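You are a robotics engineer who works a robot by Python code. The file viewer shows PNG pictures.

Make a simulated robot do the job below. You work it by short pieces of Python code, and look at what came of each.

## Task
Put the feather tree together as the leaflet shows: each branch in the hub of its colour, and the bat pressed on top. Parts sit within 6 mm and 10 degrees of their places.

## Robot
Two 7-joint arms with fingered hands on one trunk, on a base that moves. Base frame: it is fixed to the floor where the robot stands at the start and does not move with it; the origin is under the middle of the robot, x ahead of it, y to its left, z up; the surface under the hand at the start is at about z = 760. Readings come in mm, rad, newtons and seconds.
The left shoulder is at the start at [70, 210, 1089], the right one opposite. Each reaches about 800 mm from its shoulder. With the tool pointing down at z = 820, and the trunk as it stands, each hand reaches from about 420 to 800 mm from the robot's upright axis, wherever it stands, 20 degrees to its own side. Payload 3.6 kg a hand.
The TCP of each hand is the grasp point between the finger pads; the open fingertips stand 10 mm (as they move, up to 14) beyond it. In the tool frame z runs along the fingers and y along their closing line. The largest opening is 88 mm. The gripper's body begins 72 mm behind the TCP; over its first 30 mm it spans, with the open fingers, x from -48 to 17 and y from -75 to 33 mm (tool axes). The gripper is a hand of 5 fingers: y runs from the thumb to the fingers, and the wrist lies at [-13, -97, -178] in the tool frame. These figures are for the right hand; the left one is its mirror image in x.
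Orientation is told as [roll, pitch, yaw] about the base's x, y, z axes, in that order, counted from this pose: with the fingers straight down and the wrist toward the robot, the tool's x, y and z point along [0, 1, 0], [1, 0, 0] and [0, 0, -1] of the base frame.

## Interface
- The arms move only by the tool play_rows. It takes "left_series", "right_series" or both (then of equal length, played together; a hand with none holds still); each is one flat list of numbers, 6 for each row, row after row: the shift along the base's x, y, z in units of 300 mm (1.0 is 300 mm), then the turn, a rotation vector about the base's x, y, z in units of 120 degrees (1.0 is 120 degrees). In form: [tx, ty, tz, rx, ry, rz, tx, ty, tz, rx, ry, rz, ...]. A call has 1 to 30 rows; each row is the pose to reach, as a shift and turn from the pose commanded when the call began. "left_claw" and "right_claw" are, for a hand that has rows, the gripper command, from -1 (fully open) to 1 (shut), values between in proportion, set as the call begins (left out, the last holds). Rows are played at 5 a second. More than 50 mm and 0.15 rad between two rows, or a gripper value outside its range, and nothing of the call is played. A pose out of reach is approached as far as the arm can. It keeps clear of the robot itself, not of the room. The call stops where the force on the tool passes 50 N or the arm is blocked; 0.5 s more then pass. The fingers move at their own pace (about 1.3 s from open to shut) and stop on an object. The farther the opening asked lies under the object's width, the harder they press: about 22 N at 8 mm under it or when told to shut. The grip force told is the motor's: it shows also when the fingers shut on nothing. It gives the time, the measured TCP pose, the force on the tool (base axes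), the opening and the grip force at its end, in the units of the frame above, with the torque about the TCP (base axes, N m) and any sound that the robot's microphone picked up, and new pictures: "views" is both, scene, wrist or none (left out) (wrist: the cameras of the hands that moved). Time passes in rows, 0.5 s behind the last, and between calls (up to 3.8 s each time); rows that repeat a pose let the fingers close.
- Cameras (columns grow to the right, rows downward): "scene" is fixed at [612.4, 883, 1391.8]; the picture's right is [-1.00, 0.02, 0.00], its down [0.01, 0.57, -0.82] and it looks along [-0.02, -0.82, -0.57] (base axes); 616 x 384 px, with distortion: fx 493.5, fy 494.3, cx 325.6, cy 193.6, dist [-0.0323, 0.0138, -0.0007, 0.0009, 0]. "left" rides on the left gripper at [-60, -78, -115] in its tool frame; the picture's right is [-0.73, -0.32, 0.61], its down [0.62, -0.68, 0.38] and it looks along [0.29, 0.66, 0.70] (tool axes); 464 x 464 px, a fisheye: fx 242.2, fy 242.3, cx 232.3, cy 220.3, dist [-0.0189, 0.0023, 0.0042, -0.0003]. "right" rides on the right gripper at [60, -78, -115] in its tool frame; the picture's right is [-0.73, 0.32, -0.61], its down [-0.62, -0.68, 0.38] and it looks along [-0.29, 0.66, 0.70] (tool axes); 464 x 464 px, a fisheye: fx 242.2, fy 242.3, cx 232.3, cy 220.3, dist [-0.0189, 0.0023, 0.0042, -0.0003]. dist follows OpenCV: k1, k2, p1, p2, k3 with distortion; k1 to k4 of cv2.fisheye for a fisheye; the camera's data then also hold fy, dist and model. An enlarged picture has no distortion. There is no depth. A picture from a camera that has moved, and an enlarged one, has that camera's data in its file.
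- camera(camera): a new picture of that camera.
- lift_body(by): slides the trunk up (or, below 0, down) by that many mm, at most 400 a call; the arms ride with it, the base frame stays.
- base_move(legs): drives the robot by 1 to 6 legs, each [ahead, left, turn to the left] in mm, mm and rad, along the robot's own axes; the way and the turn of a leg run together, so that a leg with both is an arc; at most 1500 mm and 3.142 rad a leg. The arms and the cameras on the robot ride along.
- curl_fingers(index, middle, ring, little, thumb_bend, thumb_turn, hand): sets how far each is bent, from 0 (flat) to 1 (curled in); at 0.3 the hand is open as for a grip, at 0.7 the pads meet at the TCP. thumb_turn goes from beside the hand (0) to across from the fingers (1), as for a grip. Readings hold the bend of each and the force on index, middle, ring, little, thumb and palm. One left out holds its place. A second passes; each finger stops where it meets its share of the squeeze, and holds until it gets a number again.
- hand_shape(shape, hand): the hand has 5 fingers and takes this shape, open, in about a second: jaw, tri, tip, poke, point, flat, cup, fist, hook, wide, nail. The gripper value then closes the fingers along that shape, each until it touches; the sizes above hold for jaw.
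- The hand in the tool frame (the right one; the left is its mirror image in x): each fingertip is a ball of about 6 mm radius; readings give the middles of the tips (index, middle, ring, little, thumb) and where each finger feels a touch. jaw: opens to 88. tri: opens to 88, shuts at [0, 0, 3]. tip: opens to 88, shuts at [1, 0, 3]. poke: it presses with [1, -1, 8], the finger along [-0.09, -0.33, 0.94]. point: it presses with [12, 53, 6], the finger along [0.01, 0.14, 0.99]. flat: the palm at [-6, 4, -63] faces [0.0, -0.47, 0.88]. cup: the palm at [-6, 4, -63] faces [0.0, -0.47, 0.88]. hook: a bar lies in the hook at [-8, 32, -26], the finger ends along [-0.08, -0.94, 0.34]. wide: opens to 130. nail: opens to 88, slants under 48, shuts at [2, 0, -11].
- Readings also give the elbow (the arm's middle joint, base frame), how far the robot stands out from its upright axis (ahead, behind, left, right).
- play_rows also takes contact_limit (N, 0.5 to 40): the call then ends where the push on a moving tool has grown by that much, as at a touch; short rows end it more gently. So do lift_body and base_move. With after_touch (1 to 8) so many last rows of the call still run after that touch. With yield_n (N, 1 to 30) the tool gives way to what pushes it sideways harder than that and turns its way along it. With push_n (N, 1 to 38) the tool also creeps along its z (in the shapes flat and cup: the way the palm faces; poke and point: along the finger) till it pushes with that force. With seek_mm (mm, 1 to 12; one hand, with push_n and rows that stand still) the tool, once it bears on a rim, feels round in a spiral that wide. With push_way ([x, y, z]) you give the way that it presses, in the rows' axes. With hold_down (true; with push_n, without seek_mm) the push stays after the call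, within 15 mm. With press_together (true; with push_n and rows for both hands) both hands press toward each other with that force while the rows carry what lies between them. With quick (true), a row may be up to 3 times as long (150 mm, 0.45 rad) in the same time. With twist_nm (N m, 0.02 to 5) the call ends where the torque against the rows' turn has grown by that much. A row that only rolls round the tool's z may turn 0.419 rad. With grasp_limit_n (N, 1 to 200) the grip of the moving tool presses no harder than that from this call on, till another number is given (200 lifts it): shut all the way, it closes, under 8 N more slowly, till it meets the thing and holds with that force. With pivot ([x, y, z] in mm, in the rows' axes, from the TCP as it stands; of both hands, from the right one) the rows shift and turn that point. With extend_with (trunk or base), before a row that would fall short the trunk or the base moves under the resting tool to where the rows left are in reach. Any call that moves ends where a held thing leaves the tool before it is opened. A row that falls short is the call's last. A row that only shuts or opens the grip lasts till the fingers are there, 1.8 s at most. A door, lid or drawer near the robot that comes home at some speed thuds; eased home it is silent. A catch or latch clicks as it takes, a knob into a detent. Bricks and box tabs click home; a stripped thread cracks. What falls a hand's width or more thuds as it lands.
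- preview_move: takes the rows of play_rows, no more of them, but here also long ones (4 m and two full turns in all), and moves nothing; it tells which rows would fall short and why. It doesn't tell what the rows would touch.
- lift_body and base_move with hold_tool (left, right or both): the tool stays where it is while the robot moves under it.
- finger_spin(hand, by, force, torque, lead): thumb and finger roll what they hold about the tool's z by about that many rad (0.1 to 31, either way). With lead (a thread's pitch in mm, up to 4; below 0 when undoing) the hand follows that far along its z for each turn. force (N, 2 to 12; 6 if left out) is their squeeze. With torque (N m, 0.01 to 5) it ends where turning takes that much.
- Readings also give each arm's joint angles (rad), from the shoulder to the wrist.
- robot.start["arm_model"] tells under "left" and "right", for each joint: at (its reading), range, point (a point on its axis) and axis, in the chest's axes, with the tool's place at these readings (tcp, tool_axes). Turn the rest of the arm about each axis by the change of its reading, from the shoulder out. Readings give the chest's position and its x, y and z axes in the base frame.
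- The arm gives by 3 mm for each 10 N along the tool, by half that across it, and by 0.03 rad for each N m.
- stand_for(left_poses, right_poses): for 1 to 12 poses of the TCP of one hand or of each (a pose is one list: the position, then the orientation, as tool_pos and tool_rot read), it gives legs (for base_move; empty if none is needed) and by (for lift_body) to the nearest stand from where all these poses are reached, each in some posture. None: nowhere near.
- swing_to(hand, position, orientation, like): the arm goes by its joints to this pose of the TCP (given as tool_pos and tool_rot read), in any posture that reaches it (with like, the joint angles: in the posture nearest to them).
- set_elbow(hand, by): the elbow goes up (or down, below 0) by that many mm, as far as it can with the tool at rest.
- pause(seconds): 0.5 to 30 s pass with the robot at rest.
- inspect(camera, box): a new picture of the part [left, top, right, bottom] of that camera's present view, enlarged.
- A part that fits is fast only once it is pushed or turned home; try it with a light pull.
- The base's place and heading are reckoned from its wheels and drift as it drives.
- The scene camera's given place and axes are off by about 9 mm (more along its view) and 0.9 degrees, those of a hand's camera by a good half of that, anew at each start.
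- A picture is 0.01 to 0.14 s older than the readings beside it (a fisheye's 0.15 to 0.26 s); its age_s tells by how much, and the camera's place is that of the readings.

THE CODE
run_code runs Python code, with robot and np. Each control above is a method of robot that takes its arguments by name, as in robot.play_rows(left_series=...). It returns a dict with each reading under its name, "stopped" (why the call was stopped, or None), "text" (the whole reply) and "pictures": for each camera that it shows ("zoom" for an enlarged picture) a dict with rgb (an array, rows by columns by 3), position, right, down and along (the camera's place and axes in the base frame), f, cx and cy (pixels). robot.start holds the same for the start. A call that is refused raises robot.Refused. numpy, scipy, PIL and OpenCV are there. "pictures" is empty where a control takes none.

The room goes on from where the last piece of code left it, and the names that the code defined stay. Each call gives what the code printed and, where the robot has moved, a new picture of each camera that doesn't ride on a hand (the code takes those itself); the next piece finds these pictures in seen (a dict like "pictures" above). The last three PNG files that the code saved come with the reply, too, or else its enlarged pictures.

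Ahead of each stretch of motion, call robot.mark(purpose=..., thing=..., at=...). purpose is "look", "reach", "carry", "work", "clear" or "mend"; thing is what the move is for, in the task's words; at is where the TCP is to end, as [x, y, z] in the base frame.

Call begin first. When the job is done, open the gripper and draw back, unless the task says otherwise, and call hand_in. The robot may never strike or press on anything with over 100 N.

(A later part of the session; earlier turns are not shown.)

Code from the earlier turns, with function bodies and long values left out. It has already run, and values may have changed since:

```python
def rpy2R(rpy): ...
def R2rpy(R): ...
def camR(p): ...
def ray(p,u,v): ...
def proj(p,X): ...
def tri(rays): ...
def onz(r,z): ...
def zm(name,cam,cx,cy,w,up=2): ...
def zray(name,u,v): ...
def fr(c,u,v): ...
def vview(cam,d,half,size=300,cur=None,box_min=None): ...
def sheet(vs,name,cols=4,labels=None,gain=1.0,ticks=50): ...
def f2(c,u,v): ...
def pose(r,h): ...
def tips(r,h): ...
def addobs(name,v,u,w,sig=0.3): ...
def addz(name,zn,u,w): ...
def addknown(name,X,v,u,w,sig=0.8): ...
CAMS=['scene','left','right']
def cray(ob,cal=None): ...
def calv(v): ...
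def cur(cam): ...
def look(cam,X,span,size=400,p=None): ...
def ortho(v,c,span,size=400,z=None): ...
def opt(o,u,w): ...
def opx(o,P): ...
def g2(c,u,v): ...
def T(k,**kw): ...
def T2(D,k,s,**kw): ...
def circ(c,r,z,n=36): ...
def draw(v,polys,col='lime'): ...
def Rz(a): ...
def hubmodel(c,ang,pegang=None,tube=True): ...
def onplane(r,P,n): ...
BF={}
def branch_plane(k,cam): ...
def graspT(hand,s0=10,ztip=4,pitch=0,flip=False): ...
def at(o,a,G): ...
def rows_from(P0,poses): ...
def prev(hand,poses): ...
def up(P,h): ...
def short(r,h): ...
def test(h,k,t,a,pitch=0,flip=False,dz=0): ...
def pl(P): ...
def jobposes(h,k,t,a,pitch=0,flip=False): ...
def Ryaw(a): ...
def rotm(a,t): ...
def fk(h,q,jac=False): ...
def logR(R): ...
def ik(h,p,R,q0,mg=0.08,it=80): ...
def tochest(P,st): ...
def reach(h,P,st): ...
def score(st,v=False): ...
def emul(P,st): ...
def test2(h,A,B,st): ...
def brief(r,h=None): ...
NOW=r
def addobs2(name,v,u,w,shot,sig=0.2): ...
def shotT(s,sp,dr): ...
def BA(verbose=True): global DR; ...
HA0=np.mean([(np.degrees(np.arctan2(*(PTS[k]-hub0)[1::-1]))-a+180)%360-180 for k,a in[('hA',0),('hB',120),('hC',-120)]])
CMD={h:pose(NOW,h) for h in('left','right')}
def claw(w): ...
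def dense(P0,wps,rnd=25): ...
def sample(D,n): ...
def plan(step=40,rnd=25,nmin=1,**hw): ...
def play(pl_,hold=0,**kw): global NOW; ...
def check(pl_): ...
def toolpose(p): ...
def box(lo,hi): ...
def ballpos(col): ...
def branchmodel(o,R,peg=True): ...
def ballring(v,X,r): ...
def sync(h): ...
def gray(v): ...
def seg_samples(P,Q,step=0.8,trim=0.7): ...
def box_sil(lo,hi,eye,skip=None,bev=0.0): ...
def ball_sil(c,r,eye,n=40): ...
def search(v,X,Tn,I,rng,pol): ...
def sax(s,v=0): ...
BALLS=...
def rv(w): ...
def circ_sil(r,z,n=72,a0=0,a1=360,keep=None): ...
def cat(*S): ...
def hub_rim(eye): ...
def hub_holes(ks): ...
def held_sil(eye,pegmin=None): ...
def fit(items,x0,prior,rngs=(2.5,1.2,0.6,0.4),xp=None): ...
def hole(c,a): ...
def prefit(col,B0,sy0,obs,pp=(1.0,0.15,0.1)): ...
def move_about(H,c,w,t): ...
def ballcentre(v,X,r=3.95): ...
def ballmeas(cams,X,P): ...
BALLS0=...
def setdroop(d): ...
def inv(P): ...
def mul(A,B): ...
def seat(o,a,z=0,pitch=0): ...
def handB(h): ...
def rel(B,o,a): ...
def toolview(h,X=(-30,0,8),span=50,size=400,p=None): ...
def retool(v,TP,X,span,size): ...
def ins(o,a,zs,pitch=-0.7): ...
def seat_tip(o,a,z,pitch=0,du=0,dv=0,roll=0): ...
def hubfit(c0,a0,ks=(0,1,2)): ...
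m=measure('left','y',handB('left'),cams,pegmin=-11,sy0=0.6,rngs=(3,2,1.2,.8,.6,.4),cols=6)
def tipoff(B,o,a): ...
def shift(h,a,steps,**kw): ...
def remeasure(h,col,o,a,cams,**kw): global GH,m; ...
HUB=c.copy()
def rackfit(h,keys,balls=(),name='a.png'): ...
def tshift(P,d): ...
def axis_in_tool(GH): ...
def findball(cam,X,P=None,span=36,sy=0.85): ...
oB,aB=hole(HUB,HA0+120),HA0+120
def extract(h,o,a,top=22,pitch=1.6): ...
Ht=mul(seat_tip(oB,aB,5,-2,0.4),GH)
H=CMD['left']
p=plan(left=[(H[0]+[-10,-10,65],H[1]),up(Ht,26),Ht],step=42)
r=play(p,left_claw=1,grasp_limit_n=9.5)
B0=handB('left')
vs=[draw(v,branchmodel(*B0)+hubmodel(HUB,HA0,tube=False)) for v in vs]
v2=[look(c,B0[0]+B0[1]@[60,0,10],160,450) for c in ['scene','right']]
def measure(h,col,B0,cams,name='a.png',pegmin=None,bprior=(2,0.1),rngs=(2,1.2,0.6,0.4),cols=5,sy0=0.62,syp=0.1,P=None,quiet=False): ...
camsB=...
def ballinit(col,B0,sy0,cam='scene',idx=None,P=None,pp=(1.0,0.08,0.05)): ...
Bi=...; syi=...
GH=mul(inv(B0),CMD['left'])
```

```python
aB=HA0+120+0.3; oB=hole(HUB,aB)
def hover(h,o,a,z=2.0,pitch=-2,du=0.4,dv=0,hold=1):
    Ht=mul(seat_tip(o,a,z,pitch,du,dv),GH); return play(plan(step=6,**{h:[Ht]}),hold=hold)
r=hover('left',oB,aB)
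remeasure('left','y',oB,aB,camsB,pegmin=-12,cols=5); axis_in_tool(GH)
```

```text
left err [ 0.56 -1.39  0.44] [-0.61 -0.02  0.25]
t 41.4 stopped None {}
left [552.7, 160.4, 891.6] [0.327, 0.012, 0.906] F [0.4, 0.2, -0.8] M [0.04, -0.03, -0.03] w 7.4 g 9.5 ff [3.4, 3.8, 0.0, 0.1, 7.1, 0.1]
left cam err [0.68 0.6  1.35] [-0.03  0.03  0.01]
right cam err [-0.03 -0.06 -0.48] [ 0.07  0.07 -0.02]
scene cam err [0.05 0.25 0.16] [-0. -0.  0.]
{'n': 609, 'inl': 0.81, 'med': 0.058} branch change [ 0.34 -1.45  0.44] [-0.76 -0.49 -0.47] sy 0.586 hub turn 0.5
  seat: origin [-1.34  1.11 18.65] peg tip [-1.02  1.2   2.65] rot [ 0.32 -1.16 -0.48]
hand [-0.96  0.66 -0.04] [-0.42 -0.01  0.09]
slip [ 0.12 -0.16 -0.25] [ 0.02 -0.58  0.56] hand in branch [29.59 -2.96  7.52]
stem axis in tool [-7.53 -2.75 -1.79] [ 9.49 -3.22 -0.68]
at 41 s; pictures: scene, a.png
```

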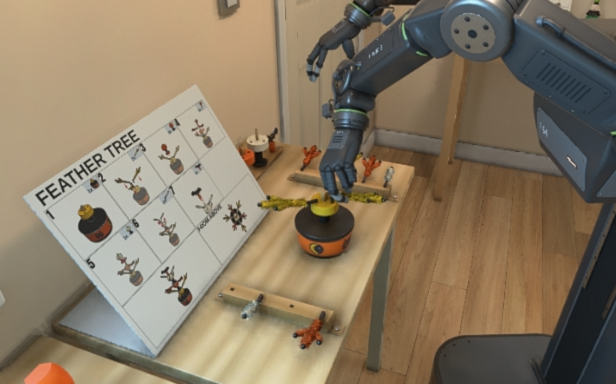

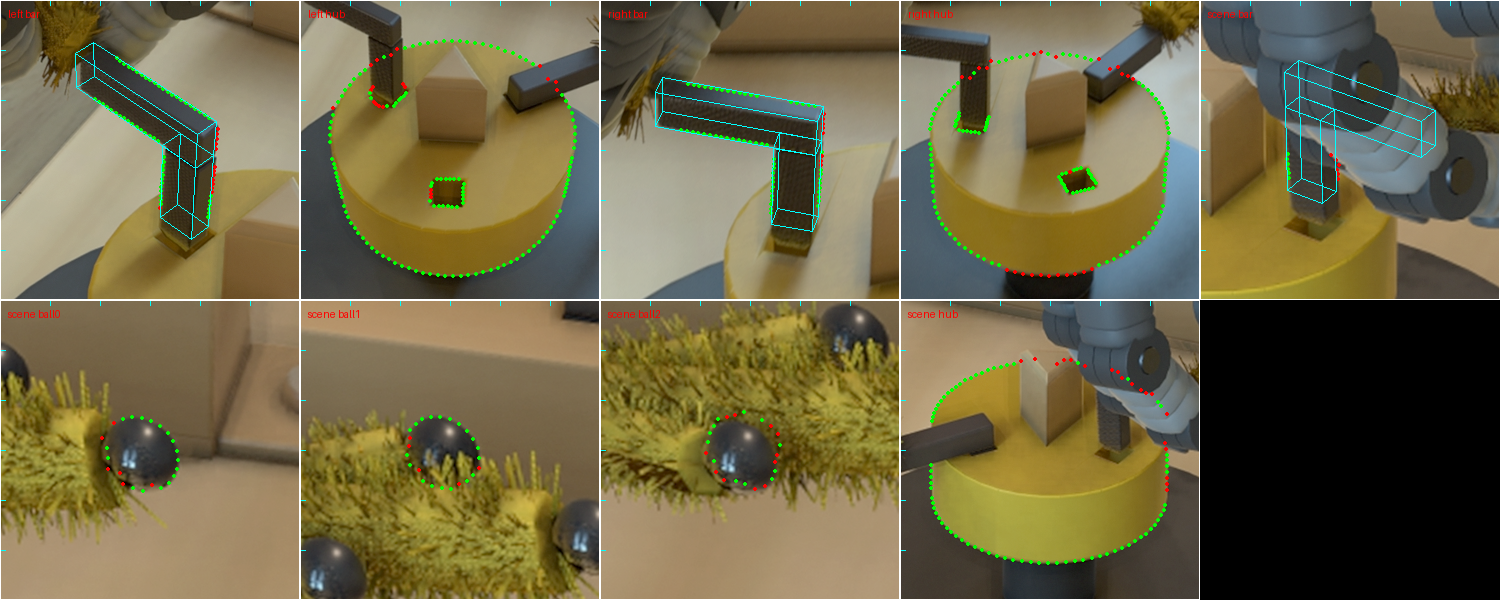

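```python
t=tipoff(m['B'],oB,aB); d=np.array([0.3-t[0],-t[1],0])
r=shift('left',aB,[d+[0,0,-1.0],d+[0,0,-2.2],d+[0,0,-t[2]-3.0]],contact_limit=2.5)
remeasure('left','y',oB,aB,camsB,pegmin=-10,cols=5); axis_in_tool(GH)
sheet([look(c,oB+[0,0,5],36,500) for c in CAMS],'b.png',cols=3,gain=1.6)
```

```text
left err [ 1.03 -0.44  0.33] [-0.1  -0.08  0.16]
t 42.5 stopped None {}
left [553.2, 162.0, 885.8] [0.327, 0.01, 0.906] F [0.2, -0.6, -0.5] M [-0.01, -0.02, 0.03] w 7.4 g 9.7 ff [3.2, 3.8, 0.0, 0.0, 7.1, 0.0]
left cam err [-0.8  -0.43  0.07] [-0.08  0.    0.02]
right cam err [-0.04 -0.17 -0.29] [ 0.06  0.09 -0.01]
scene cam err [0.07 0.2  0.12] [-0. -0. -0.]
{'n': 600, 'inl': 0.82, 'med': 0.052} branch change [0.43 0.98 0.09] [-0.34 -1.38  0.33] sy 0.608 hub turn 0.28
  seat: origin [ 0.13 -1.25 13.42] peg tip [ 0.09 -1.31 -2.58] rot [-0.22  0.15 -0.14]
hand [ 0.4  -0.65 -0.02] [-0.03  0.02 -0.02]
slip [0.05 0.26 0.2 ] [ 0.58 -1.31 -0.36] hand in branch [29.64 -2.7   7.72]
stem axis in tool [-7.61 -2.43 -1.77] [ 9.38 -3.05 -0.27]
at 43 s; pictures: scene, a.png, b.png
```

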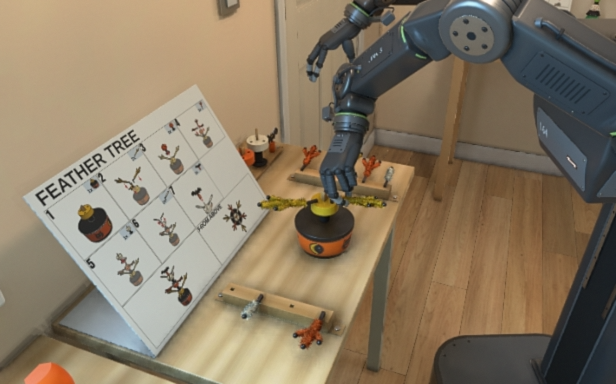

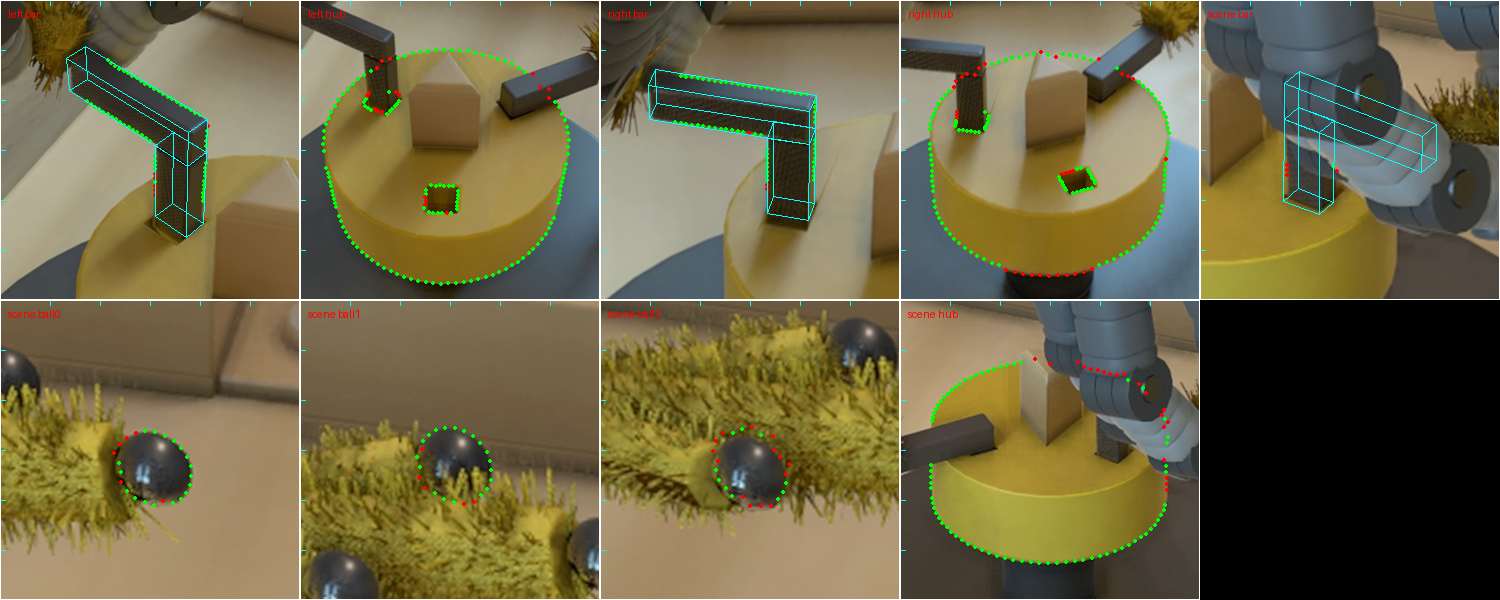

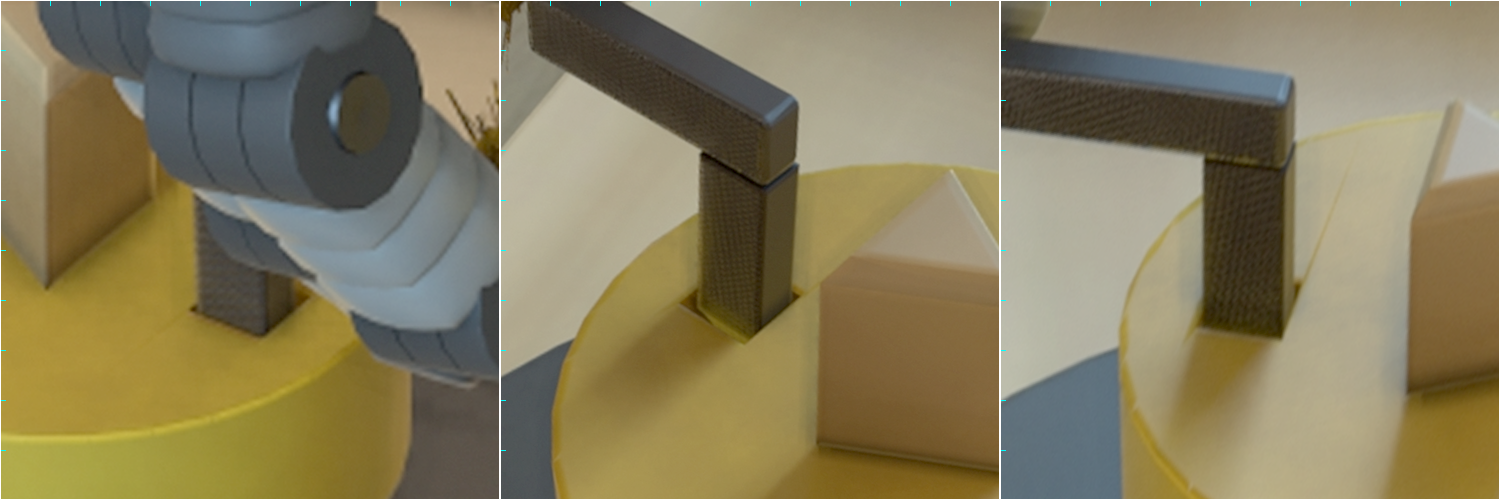

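```python
rows=[mul(seat_tip(oB,aB,z,pt,0.2,dv),GH) for z,pt,dv in[(-2.8,-1.5,-0.5),(-4.5,-1.8,-0.4),(-8,-1.8,-0.4)]]
r=play({'left':rows},contact_limit=2.5)
camsB2=dict(left=dict(hub=(HUB,HA0,[2])),right=dict(hub=(HUB,HA0,[2])),scene=dict(hub=(HUB,HA0,[]),balls=[0,1,2],bar=False))
remeasure('left','y',oB,aB,camsB2,pegmin=-6,cols=5); axis_in_tool(GH)
```

```text
left err [0.83 0.03 4.99] [-0.49 -1.3   0.03]
t 43.3 stopped None {}
left [553.1, 162.1, 886.0] [0.34, 0.008, 0.906] F [0.7, -0.8, 0.3] M [-0.01, 0.0, -0.02] w 7.3 g 9.2 ff [3.3, 3.7, 0.1, 0.1, 7.2, 0.0]
left cam err [-0.41 -0.96  1.14] [-0.1   0.07 -0.05]
right cam err [-0.14  0.07 -0.67] [ 0.07 -0.03  0.06]
scene cam err [0.08 0.17 0.1 ] [-0. -0. -0.]
{'n': 537, 'inl': 0.84, 'med': 0.063} branch change [-0.71  1.05 -1.1 ] [ 0.6  -0.61 -0.16] sy 0.62 hub turn 0.65
  seat: origin [ 0.04 -1.41 12.59] peg tip [ 0.13 -1.75 -3.41] rot [-1.21 -0.33 -0.13]
hand [ 1.41 -0.43 -1.13] [ 0.14  0.07 -0.11]
slip [ 0.22 -0.03 -0.03] [ 0.77 -0.27  0.04] hand in branch [29.86 -2.73  7.69]
stem axis in tool [-7.81 -2.44 -1.88] [ 9.17 -3.11 -0.3 ]
at 43 s; pictures: scene, a.png
```

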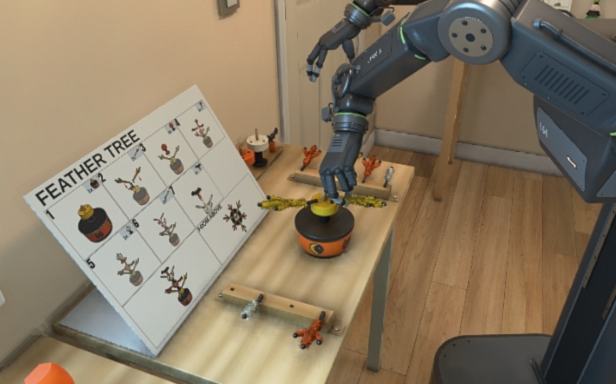

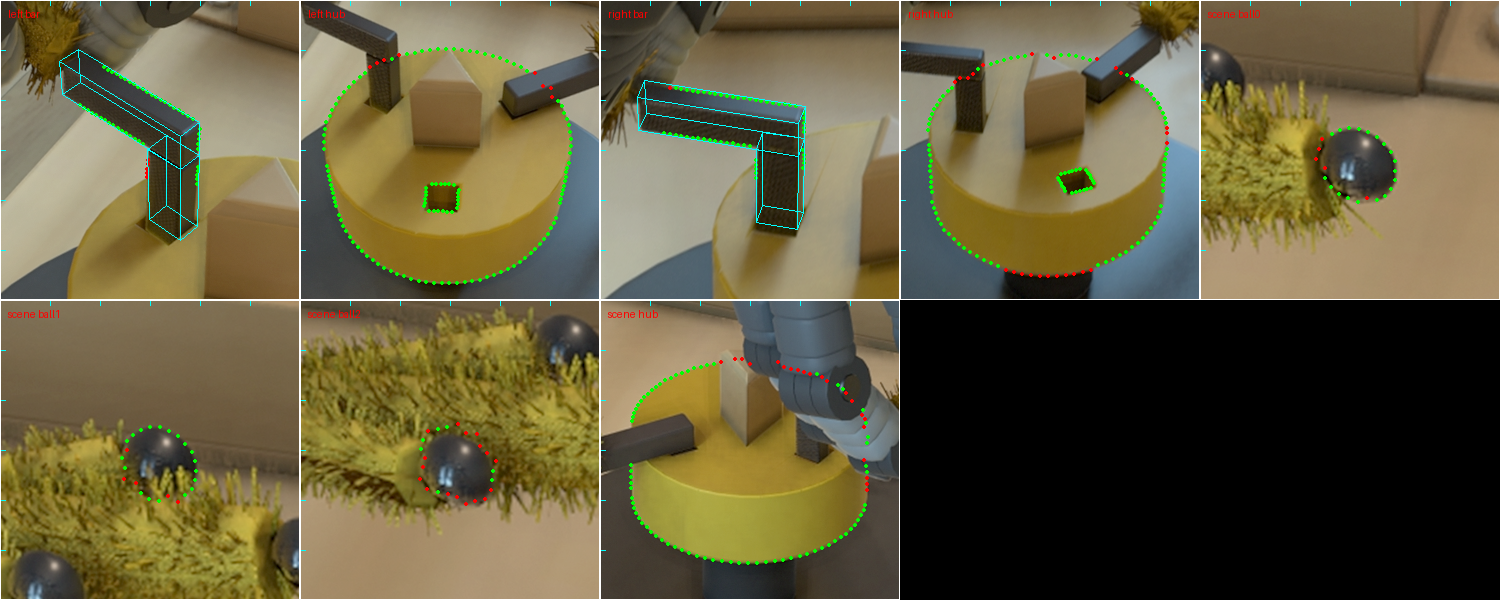

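```python
print(r['text'])
rows=[mul(seat_tip(oB,aB,z,pt,0.2,dv),GH) for z,pt,dv in[(-4.5,-1.8,-0.6),(-8,-1.8,-0.6),(-16.5,-1.8,-0.6)]]
check({'left':rows})
```

```text
clock: 43.3
left_tool_pos: [553.1, 162.1, 886.0]
left_tool_rot: [0.34, 0.008, 0.906]
left_force: [0.7, -0.8, 0.3]
left_ft_torque: [-0.01, 0.0, -0.02]
left_grip_width: 7.3
left_grasp_force: 9.2
left_shape: tri
left_bend: [0.7, 0.7, 1.0, 1.0, 0.65, 1.0]
left_finger forces: [3.3, 3.7, 0.1, 0.1, 7.2, 0.0]
left_fingertips: [[-7.2, 7.1, 2.6], [6.6, 6.7, 2.3], [21.0, -3.5, -55.7], [31.0, -5.0, -59.2], [0.2, -9.8, 2.2]]
left_touch: [[-7.8, 3.5, 2.2], [6.9, 2.0, 2.3], -, -, [-0.5, -6.2, 1.2]]
left_joint angles: [2.138, -0.342, -2.482, 1.342, 2.124, -1.417, 1.998]
left_elbow: [383.2, 250.4, 1227.1]
left hand out of reach, approached as far as the arm can: row 3 (row 3: the arm would meet the robot's body; short by 5.0 mm and 0.017 rad)
right_tool_pos: [558.6, -148.1, 1000.4]
right_tool_rot: [0.005, 0.002, 0.263]
right_force: [0.7, -0.7, 0.6]
right_ft_torque: [-0.02, -0.05, 0.0]
right_grip_width: 87.5
right_grasp_force: 0.1
right_shape: jaw
right_bend: [0.3, 0.3, 0.3, 0.3, 0.3, 0.97]
right_finger forces: [0.1, 0.0, 0.1, 0.0, 0.1, 0.1]
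right_fingertips: [[4.6, 49.3, 1.9], [-9.4, 50.0, 2.6], [-22.8, 50.4, 0.4], [-36.1, 48.0, -16.7], [-0.3, -50.0, 1.5]]
right_joint angles: [2.026, 1.342, -1.805, 2.011, 1.489, -1.126, 0.447]
right_elbow: [225.1, -340.9, 1134.3]
left joints allow a turn about the tool's z of: [2.967, 0.0]
trunk travel left (down, up): [-632.0, 308.0]
robot x, y, heading: [60.9, 163.5, -0.0]
stands out: [562.0, 267.0, 276.0, 572.0]
chest position: [64.8, 159.8, 1096.4]
chest axes: [[1.0, -0.0019, -0.0028], [0.0019, 1.0, 0.002], [0.0028, -0.002, 1.0]]
{'left': 3} ["left hand would fall short: row 2 (row 2: the arm would meet the robot's body; short by 4.0 mm and 0.035 rad; the last pose is in reach with the trunk moved by 50.0 mm; with extend_with the robot looks for a place from which the rows are in reach)"]
at 43 s; pictures: scene
```

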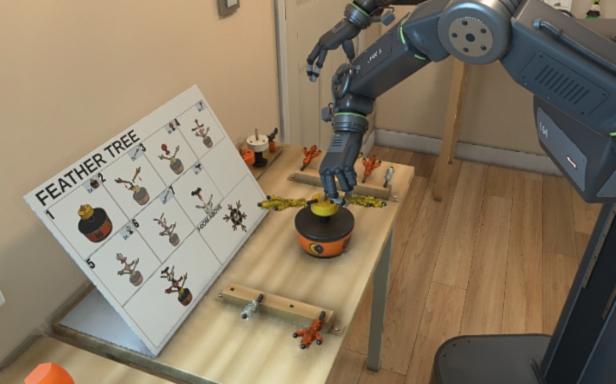

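```python
def lift(by,**kw):
    global NOW
    z0=NOW['trunk travel left (down, up)'][1]
    r=robot.lift_body(by=by,**kw); NOW=r; brief(r); dz=z0-r['trunk travel left (down, up)'][1]; print('trunk moved',dz,[l for l in r['text'].split('\n') if 'reach' in l or 'short' in l])
    ht=kw.get('hold_tool')
    for h in CMD:
        if ht not in(h,'both'): CMD[h]=up(CMD[h],by if not r['stopped'] else dz)
    return r
r=lift(-6,contact_limit=2.5)
remeasure('left','y',oB,aB,camsB2,pegmin=-5,cols=5); axis_in_tool(GH)
```

```text
t 44.3 stopped None {}
left [553.1, 163.5, 880.7] [0.341, 0.009, 0.905] F [1.4, -0.7, -0.8] M [0.03, -0.01, 0.01] w 7.3 g 9.7 ff [3.3, 3.7, 0.0, 0.0, 7.0, 0.1]
right [558.7, -149.7, 994.2] [0.005, 0.002, 0.263] F [0.2, -0.1, 0.1] M [-0.01, 0.0, -0.02] w 87.5 g 0.1 ff [0.0, 0.1, 0.1, 0.0, 0.0, 0.0]
trunk moved -6.0 []
left cam err [-1.89 -0.76  0.59] [-0.08  0.06 -0.06]
right cam err [-0.81 -0.49 -2.5 ] [-0.03  0.02  0.05]
scene cam err [0.07 0.23 0.14] [-0. -0.  0.]
{'n': 527, 'inl': 0.84, 'med': 0.06} branch change [0.07 0.11 0.73] [ 0.19 -0.46  0.11] sy 0.618 hub turn 0.56
  seat: origin [ 0.03 -1.59  7.39] peg tip [ 0.05 -2.05 -8.61] rot [-1.63 -0.07 -0.01]
hand [-0.28 -0.02  1.04] [ 0.01 -0.13 -0.01]
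slip [-0.31  0.04  0.37] [ 0.33 -0.16 -0.13] hand in branch [29.55 -2.69  8.05]
stem axis in tool [-7.65 -2.38 -1.44] [ 9.33 -3.1   0.19]
at 44 s; pictures: scene, a.png
```

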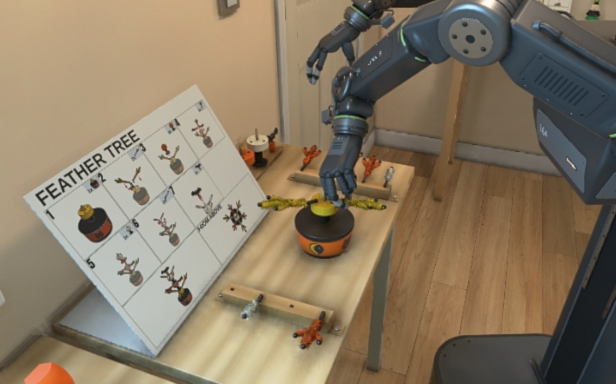

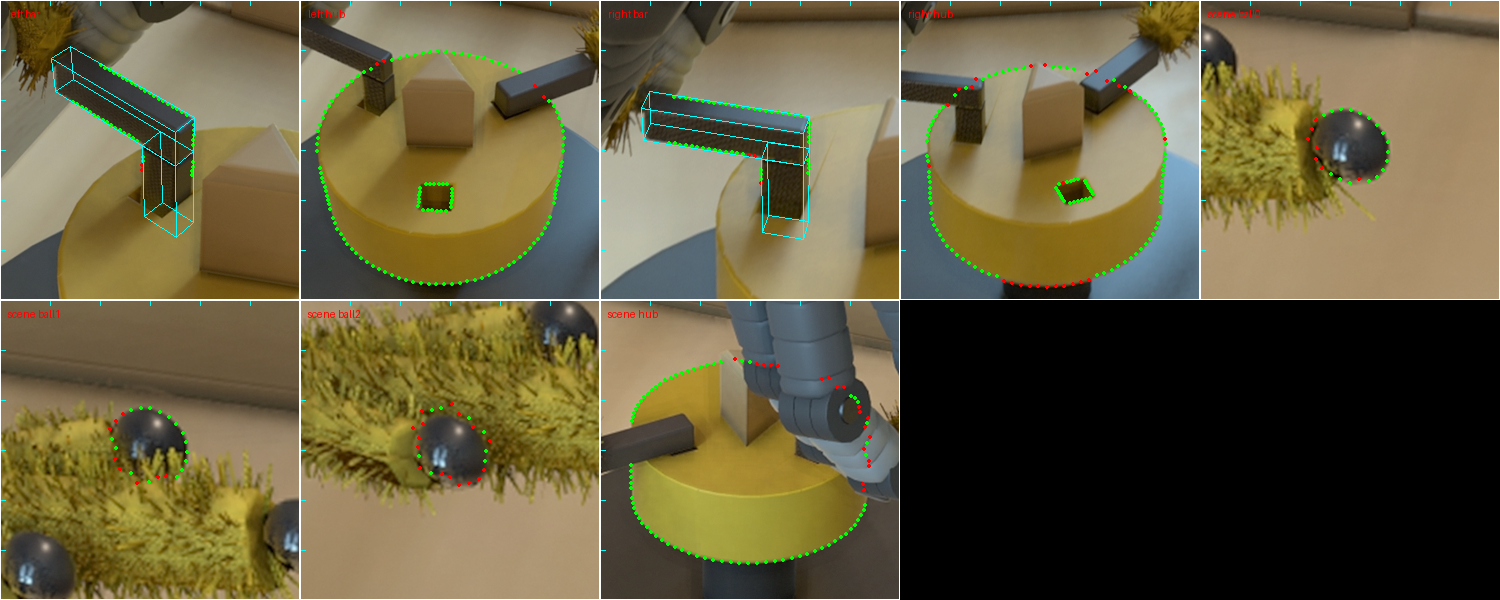

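```python
vs=[look(c,oB+[0,0,3],26,500) for c in CAMS]
r=lift(-8.2,contact_limit=2.5)
vs+=[look(c,oB+[0,0,3],36,500) for c in CAMS]
sheet(vs,'b.png',cols=3,gain=1.7)
```

```text
t 45.6 stopped None {}
left [552.8, 162.4, 873.5] [0.341, 0.009, 0.905] F [-0.5, -0.3, 1.4] M [-0.06, 0.02, 0.0] w 7.3 g 9.5 ff [2.8, 3.9, 0.1, 0.0, 7.4, 0.0]
right [559.2, -149.4, 985.5] [0.005, 0.002, 0.263] F [0.6, 0.0, -0.6] M [-0.01, 0.0, 0.0] w 87.5 g 0.0 ff [0.0, 0.0, 0.0, 0.1, 0.0, 0.1]
trunk moved -9.0 []
at 46 s; pictures: scene, b.png
```

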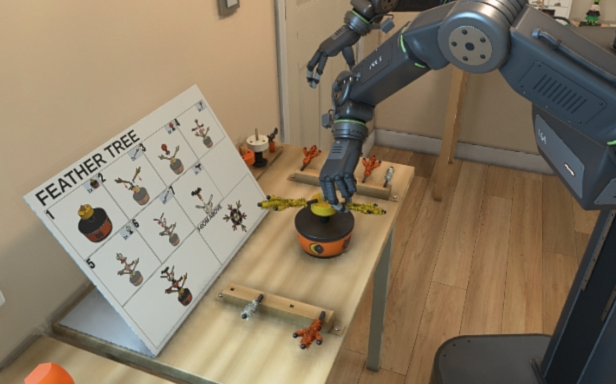

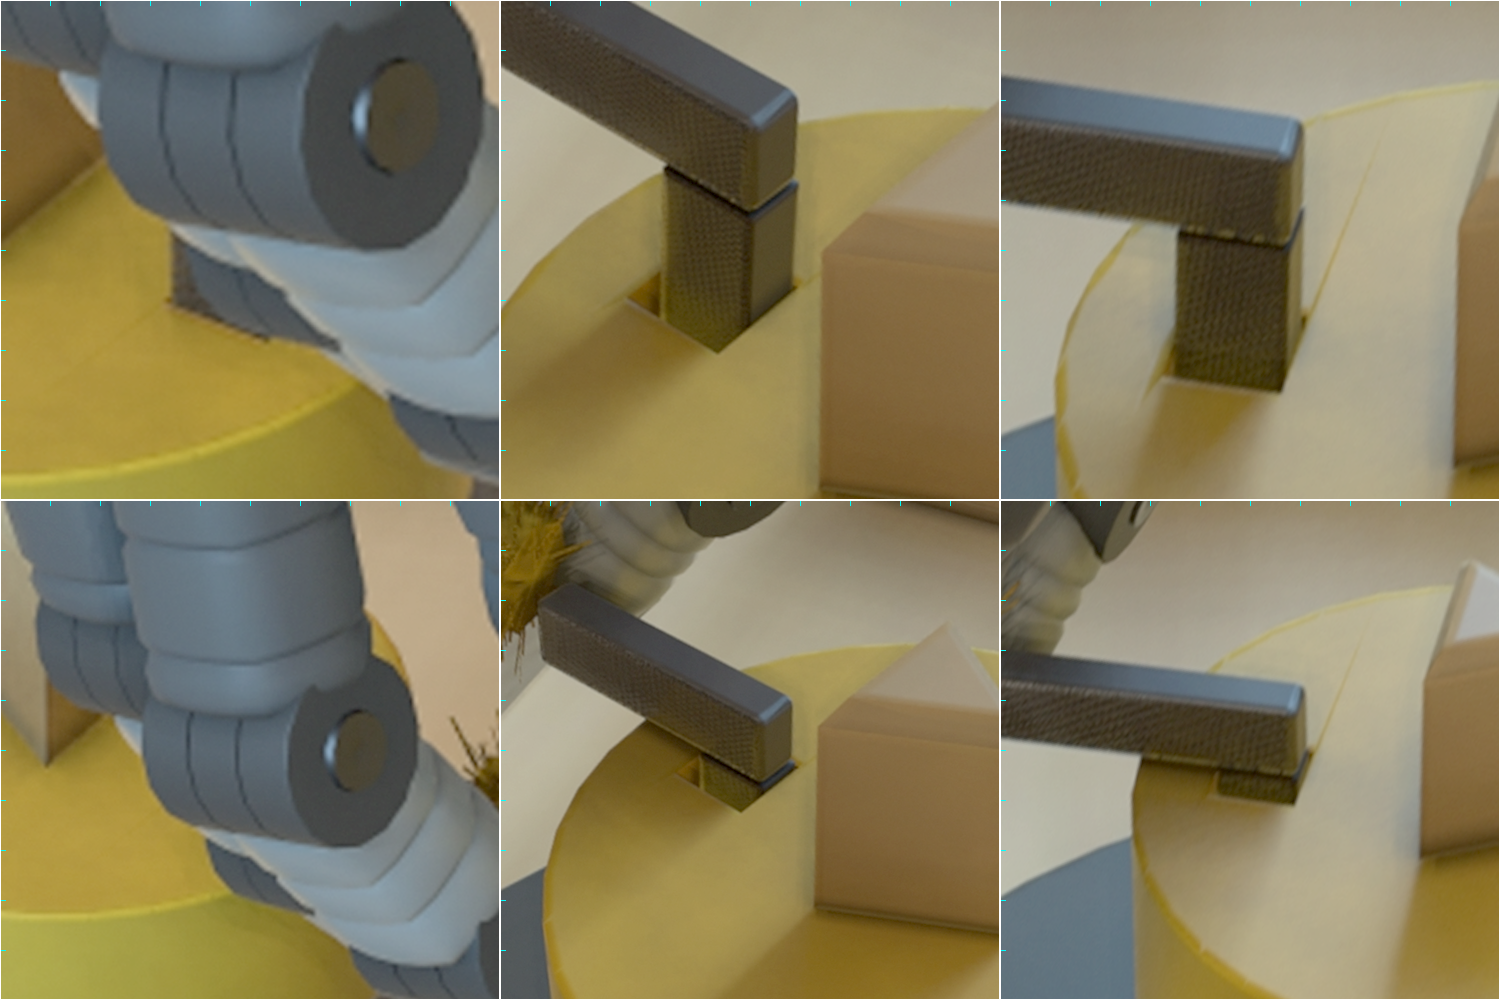

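```python
robot.mark(purpose='clear',thing='yellow branch',at=[float(x) for x in CMD['left'][0]+[0,0,110]])
H=CMD['left']
r=play({'left':[H]},left_claw=claw(30))
r=lift(110)
vs=[look(c,oB+Rz(aB)@[6,0,4],50,450) for c in CAMS]+[look(c,HUB+[0,0,10],260,450) for c in CAMS]
sheet(vs,'b.png',cols=3,gain=1.5); print(r['trunk travel left (down, up)'],r['left_joint angles'])
```

```text
left err [ 0.06 -1.83 -0.22] [-0.23  0.06  0.12]
t 47.5 stopped None {}
left [552.5, 161.3, 871.5] [0.339, 0.009, 0.906] F [-1.0, -0.3, -0.3] M [0.0, -0.01, 0.0] w 31.4 g 0.1 ff [0.1, 0.1, 0.1, 0.1, 0.0, 0.1]
t 49.3 stopped None {}
left [551.9, 161.8, 981.1] [0.339, 0.009, 0.906] F [-0.5, 0.0, 0.4] M [0.0, 0.03, -0.01] w 31.4 g 0.0 ff [0.0, 0.1, 0.1, 0.0, 0.0, 0.0]
right [558.7, -149.5, 1094.7] [0.005, 0.002, 0.263] F [-0.1, 0.2, 0.3] M [0.0, 0.01, 0.0] w 87.5 g 0.1 ff [0.1, 0.0, 0.0, 0.0, 0.0, 0.0]
trunk moved 110.0 []
[-727.0, 213.0] [2.142, -0.353, -2.494, 1.34, 2.136, -1.408, 1.993]
at 49 s; pictures: scene, b.png
```

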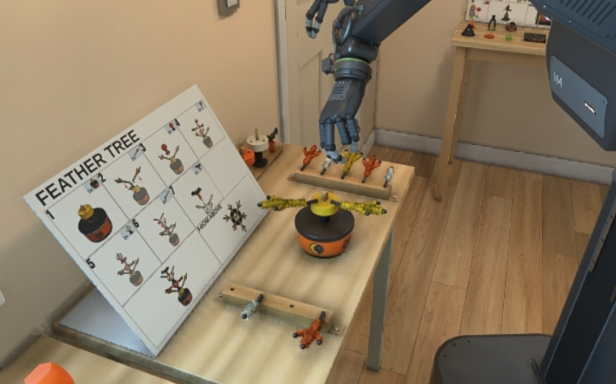

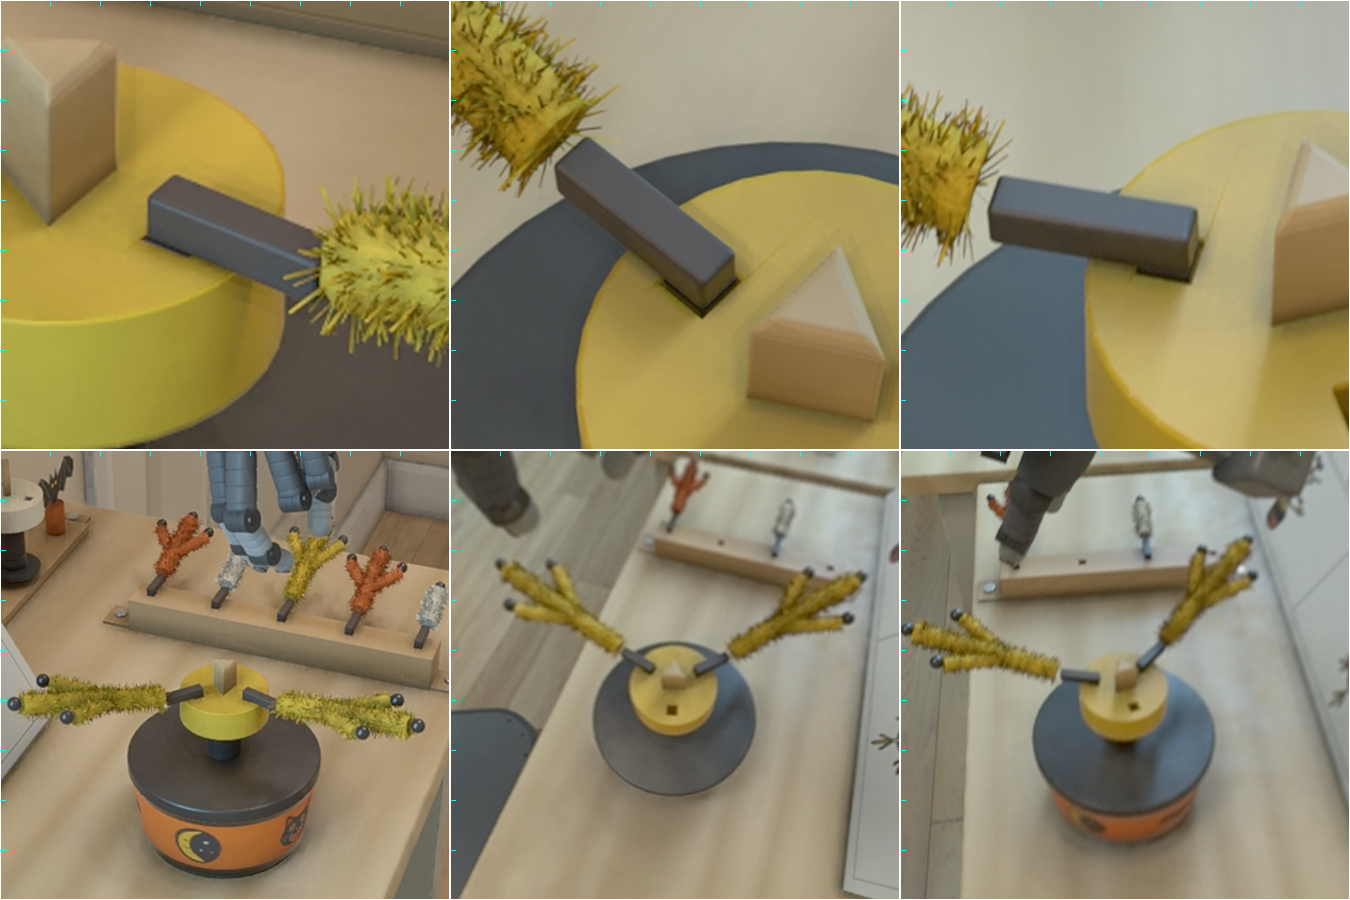

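```python
def play(pl_,hold=0,**kw):
    global NOW
    a={h+'_series':rows_from(CMD[h],P+[P[-1]]*hold) for h,P in pl_.items()}
    r=robot.play_rows(**a,**kw); NOW=r
    sh=[l for l in r['text'].split('\n') if 'out of reach' in l or 'sound' in l or 'heard' in l]
    if sh: print('!!',sh)
    for h,P in pl_.items():
        m_=pose(r,h)
        CMD[h]=P[-1] if (not r['stopped'] and not sh and np.linalg.norm(m_[0]-P[-1][0])<7) else m_
        print(h,'err',m_[0]-P[-1][0],np.degrees(logR(m_[1]@P[-1][1].T)),'q',r[h+'_joint angles'])
    brief(r,list(pl_)[0] if len(pl_)==1 else None)
    return r
CMD['right']=pose(NOW,'right'); CMD['left']=pose(NOW,'left')
def grasp_pose(h,k,z=2.6,y=2.0,s0=10.5,pitch=0):
    A=at(*BF[k],graspT(h,s0=s0,ztip=z,pitch=pitch)); return tshift(A,(0,-y,0))
A=grasp_pose('right','Ry')
LOOK=(np.array([500,400,1060.]),Ryaw(-45))
p=plan(left=[(np.array([535,270,1030.]),Ryaw(10)),LOOK],right=[up(A,70),up(A,14)],step=44); check(p)
G=graspT('right'); aC=HA0+0.4-120; oC=hole(HUB,aC)
check({'right':[up(A,70),A,up(A,90),up(at(oC,aC,G),30),at(oC,aC,G)]})
```

```text
{'left': 16, 'right': 16} ['every row is in reach']
{'right': 5} ['right hand would fall short: row 4, 5 (row 4: the arm would meet the other arm; short by 54.0 mm and 0.07 rad; the last pose is in reach with the trunk moved by 100.0 mm; with extend_with the robot looks for a place from which the rows are in reach)']
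at 49 s; pictures: scene
```

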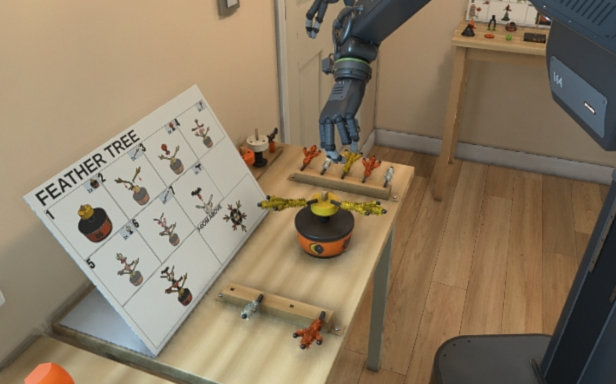

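```python
robot.mark(purpose='reach',thing='yellow branch',at=[float(x) for x in A[0]])
r=robot.hand_shape(shape='tri',hand='right'); NOW=r
r=play(p,hold=1,right_claw=claw(28)); print(r['right_fingertips'])
check({'right':[A,up(A,90),up(at(oC,aC,G),30),at(oC,aC,G),up(at(oC,aC,G),-8)]})
TT=rackfit('right',['Ry','Rw2','Ro1','Rw1'],[('Rw1',0),('Ro1',0),('Ro1',1),('Ro1',2)])
```

```text
left err [-0.2  0.6  1.9] [-0.12  0.2  -0.09] q [2.22, 1.354, -2.108, 2.185, 1.73, -0.93, 0.01]
right err [-0.24  0.92  2.3 ] [-0.39 -0.34 -0.03] q [1.48, 0.817, -2.171, 1.993, 0.552, -1.36, 1.854]
t 54.5 stopped None {}
left [499.8, 400.6, 1061.9] [-0.004, 0.001, -0.787] F [-0.3, 0.0, -0.7] M [0.03, 0.01, 0.0] w 31.4 g 0.1 ff [0.0, 0.0, 0.0, 0.0, 0.0, 0.0]
right [529.3, -94.0, 812.6] [-0.231, -0.008, -0.37] F [-1.2, -0.7, -1.1] M [-0.03, -0.01, -0.01] w 28.0 g 0.0 ff [0.0, 0.0, 0.0, 0.0, 0.1, 0.0]
[[7.5, 20.1, 2.8], [-7.0, 19.4, 2.5], [-21.3, -5.0, -45.8], [-30.0, -6.3, -52.1], [-0.2, -20.7, 2.6]]
{'right': 5} ['every row is in reach']
fit [0.95 0.23 0.9 ] [-0.04  0.13  0.05] {'n': 261, 'inl': 0.81, 'med': 0.093} true-cmd [-0.02  1.39  0.02]
at 55 s; pictures: scene, a.png, w.png
```

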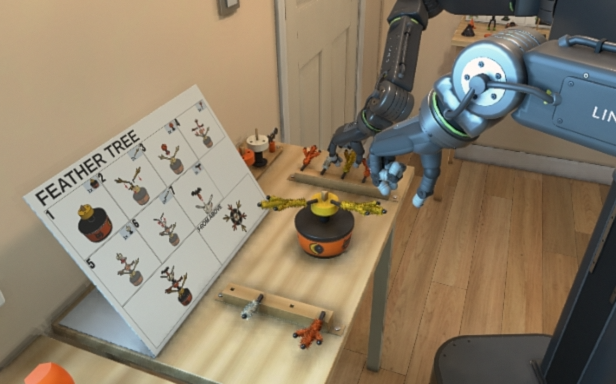

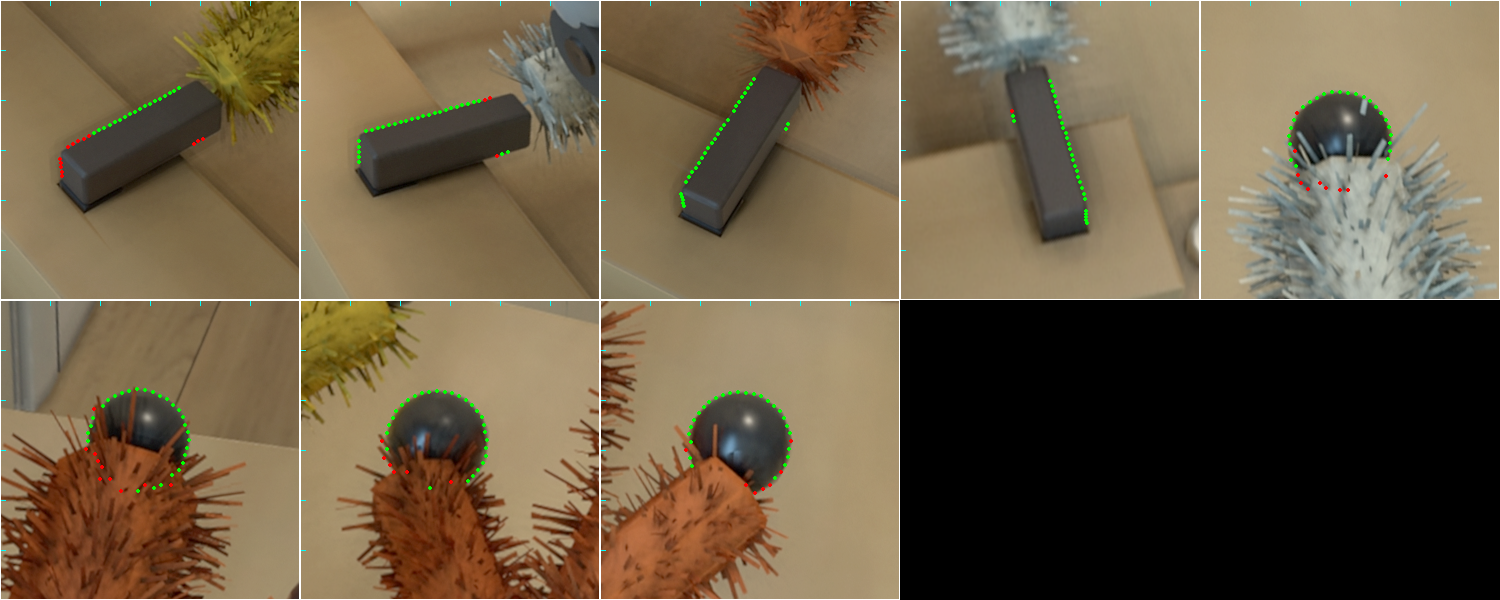

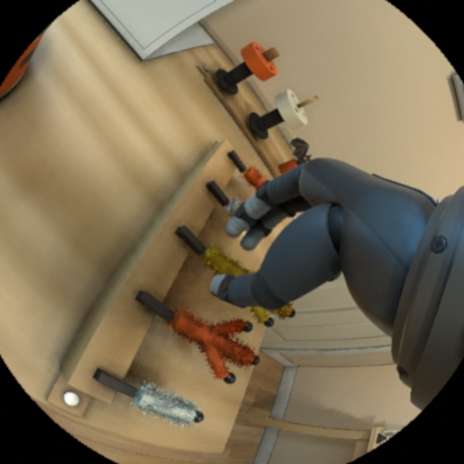

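```python
CMD['right']=TT
r=play({'right':[up(A,9),up(A,3),A]},hold=1)
TT=rackfit('right',['Ry','Rw2','Ro1','Rw1'],[('Rw1',0),('Ro1',0),('Ro1',1),('Ro1',2)],name=None); print('in tool axes',A[1].T@(TT[0]-A[0]),np.degrees(logR(A[1].T@TT[1])))
o,a=BF['Ry']; tp=TT[0]+np.array(NOW['right_fingertips'])@TT[1].T
v=look('scene',o+Rz(a)@[28,0,10],70,600); v=draw(v,[ballring(v,tp[i],6) for i in(0,1,4)],'red'); v=draw(v,branchmodel(o,Rz(a),False)+[o+np.array([sax(0),sax(60)])@Rz(a).T])
sheet([v,toolview('right',(10,0,3),60,600)],'a.png',cols=2,gain=1.4)
```

```text
right err [0.06 1.42 1.5 ] [ 0.15  0.25 -0.03] q [1.449, 0.81, -2.171, 1.958, 0.538, -1.328, 1.857]
t 55.5 stopped None {}
right [529.6, -93.5, 797.8] [-0.226, 0.005, -0.37] F [-0.2, -0.2, -0.1] M [0.02, -0.01, 0.03] w 28.0 g 0.2 ff [0.0, 0.0, 0.0, 0.0, 0.0, 0.0]
fit [1.15 0.3  0.57] [-0.09  0.12  0.05] {'n': 262, 'inl': 0.77, 'med': 0.094} true-cmd [ 0.2  -1.03  1.04]
in tool axes [-1.1   0.55 -0.81] [ 0.15 -0.01 -0.14]
at 56 s; pictures: scene, w.png, a.png
```

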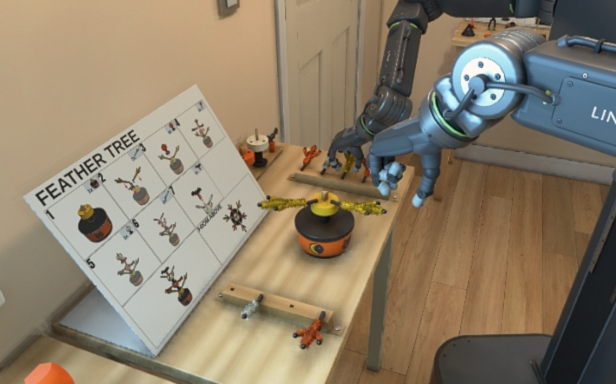

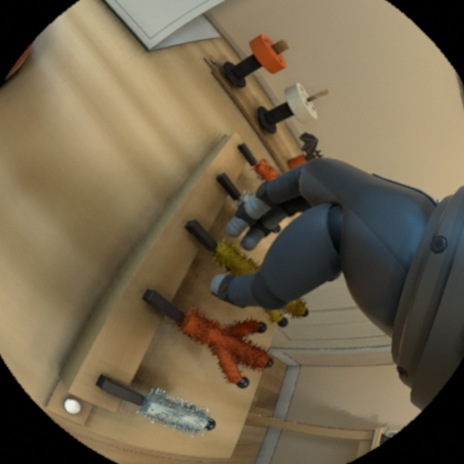

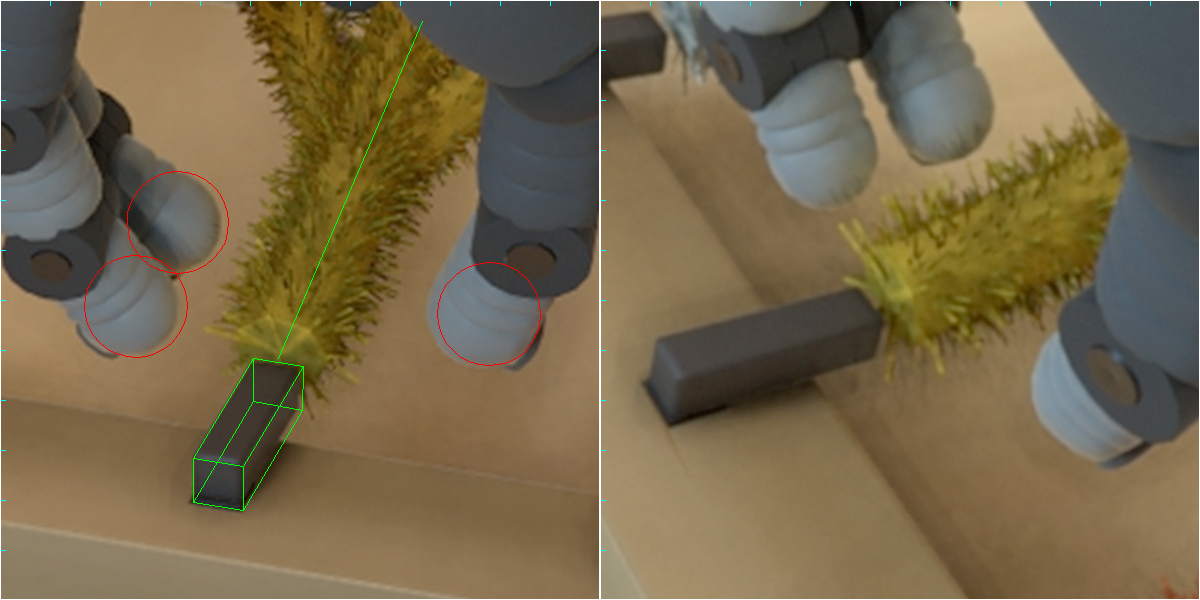

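```python
CMD['right']=TT
rows=[tshift(A,(0,-0.4,0.2)),tshift(A,(0,-0.4,0.7)),tshift(A,(0,-0.4,0.9))]
r=play({'right':rows},hold=2,right_claw=1,grasp_limit_n=7.5); print(r['right_fingertips'],r['right_touch'],r.get('right_mean force'))
GH=mul(inv((o,Rz(a))),CMD['right'])
cams=dict(right=dict(rack=['Rw2','Ro1','Rw1'],rballs=[('Rw1',0),('Ro1',1),('Ro1',2)],balls=[0,2]),scene=dict(balls=[0,2]))
Bi,syi=ballinit('y',(o,Rz(a)@rv(np.radians([0,1,0]))),0.9,cam='right',idx=[0,2],pp=(0.3,0.04,0.02)); rel(Bi,o,a)
remeasure('right','y',o,a,cams,pegmin=0,sy0=syi,B0=Bi,rngs=(2,1.2,.6,.4),bprior=(0.7,0.05)); axis_in_tool(GH)
```

```text
right err [-0.6   0.77  0.28] [ 0.15  0.25 -0.03] q [1.442, 0.808, -2.171, 1.955, 0.534, -1.328, 1.861]
t 57.1 stopped None {}
right [528.5, -94.2, 795.7] [-0.226, 0.005, -0.37] F [0.7, -0.3, 0.0] M [0.05, -0.01, -0.03] w 8.4 g 7.3 ff [4.4, 2.9, 0.0, 0.0, 6.5, 0.0]
[[8.1, 9.6, 4.5], [-7.6, 8.8, 2.9], [-21.3, -5.6, -49.5], [-30.1, -7.9, -54.8], [0.0, -11.8, 2.3]] [[8.4, 6.6, 3.2], [-7.3, 3.1, 1.5], None, None, [-0.3, -8.4, 2.3]] [0.81, -0.67, 0.6]
prefit cost 3.1 sy 0.892
  seat: origin [ 0.03 -0.01  0.04] peg tip [  0.58   0.12 -15.95] rot [ 0.55 -1.94 -4.53]
right cam err [ 1.14 -1.03  0.89] [-0.08  0.1   0.07]
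scene cam err [ 0.19  0.09 -0.11] [ 0. -0.  0.]
{'n': 295, 'inl': 0.79, 'med': 0.065} branch change [0.   0.63 0.15] [ 0.9  -0.63 -0.68] sy 0.897 hub turn 0.0
  seat: origin [-0.61 -0.05  0.47] peg tip [ -0.36   0.15 -15.53] rot [ 0.75 -0.87 -5.22]
hand [ 0.53 -0.22 -1.8 ] [0.03 0.21 0.04]
slip [ 1.36  2.77 -2.72] [-0.96  0.81  5.26] hand in branch [31.21  0.37  7.8 ]
stem axis in tool [ 9.23  0.49 -1.13] [-7.76 -1.09 -1.67]
at 57 s; pictures: scene, a.png
```

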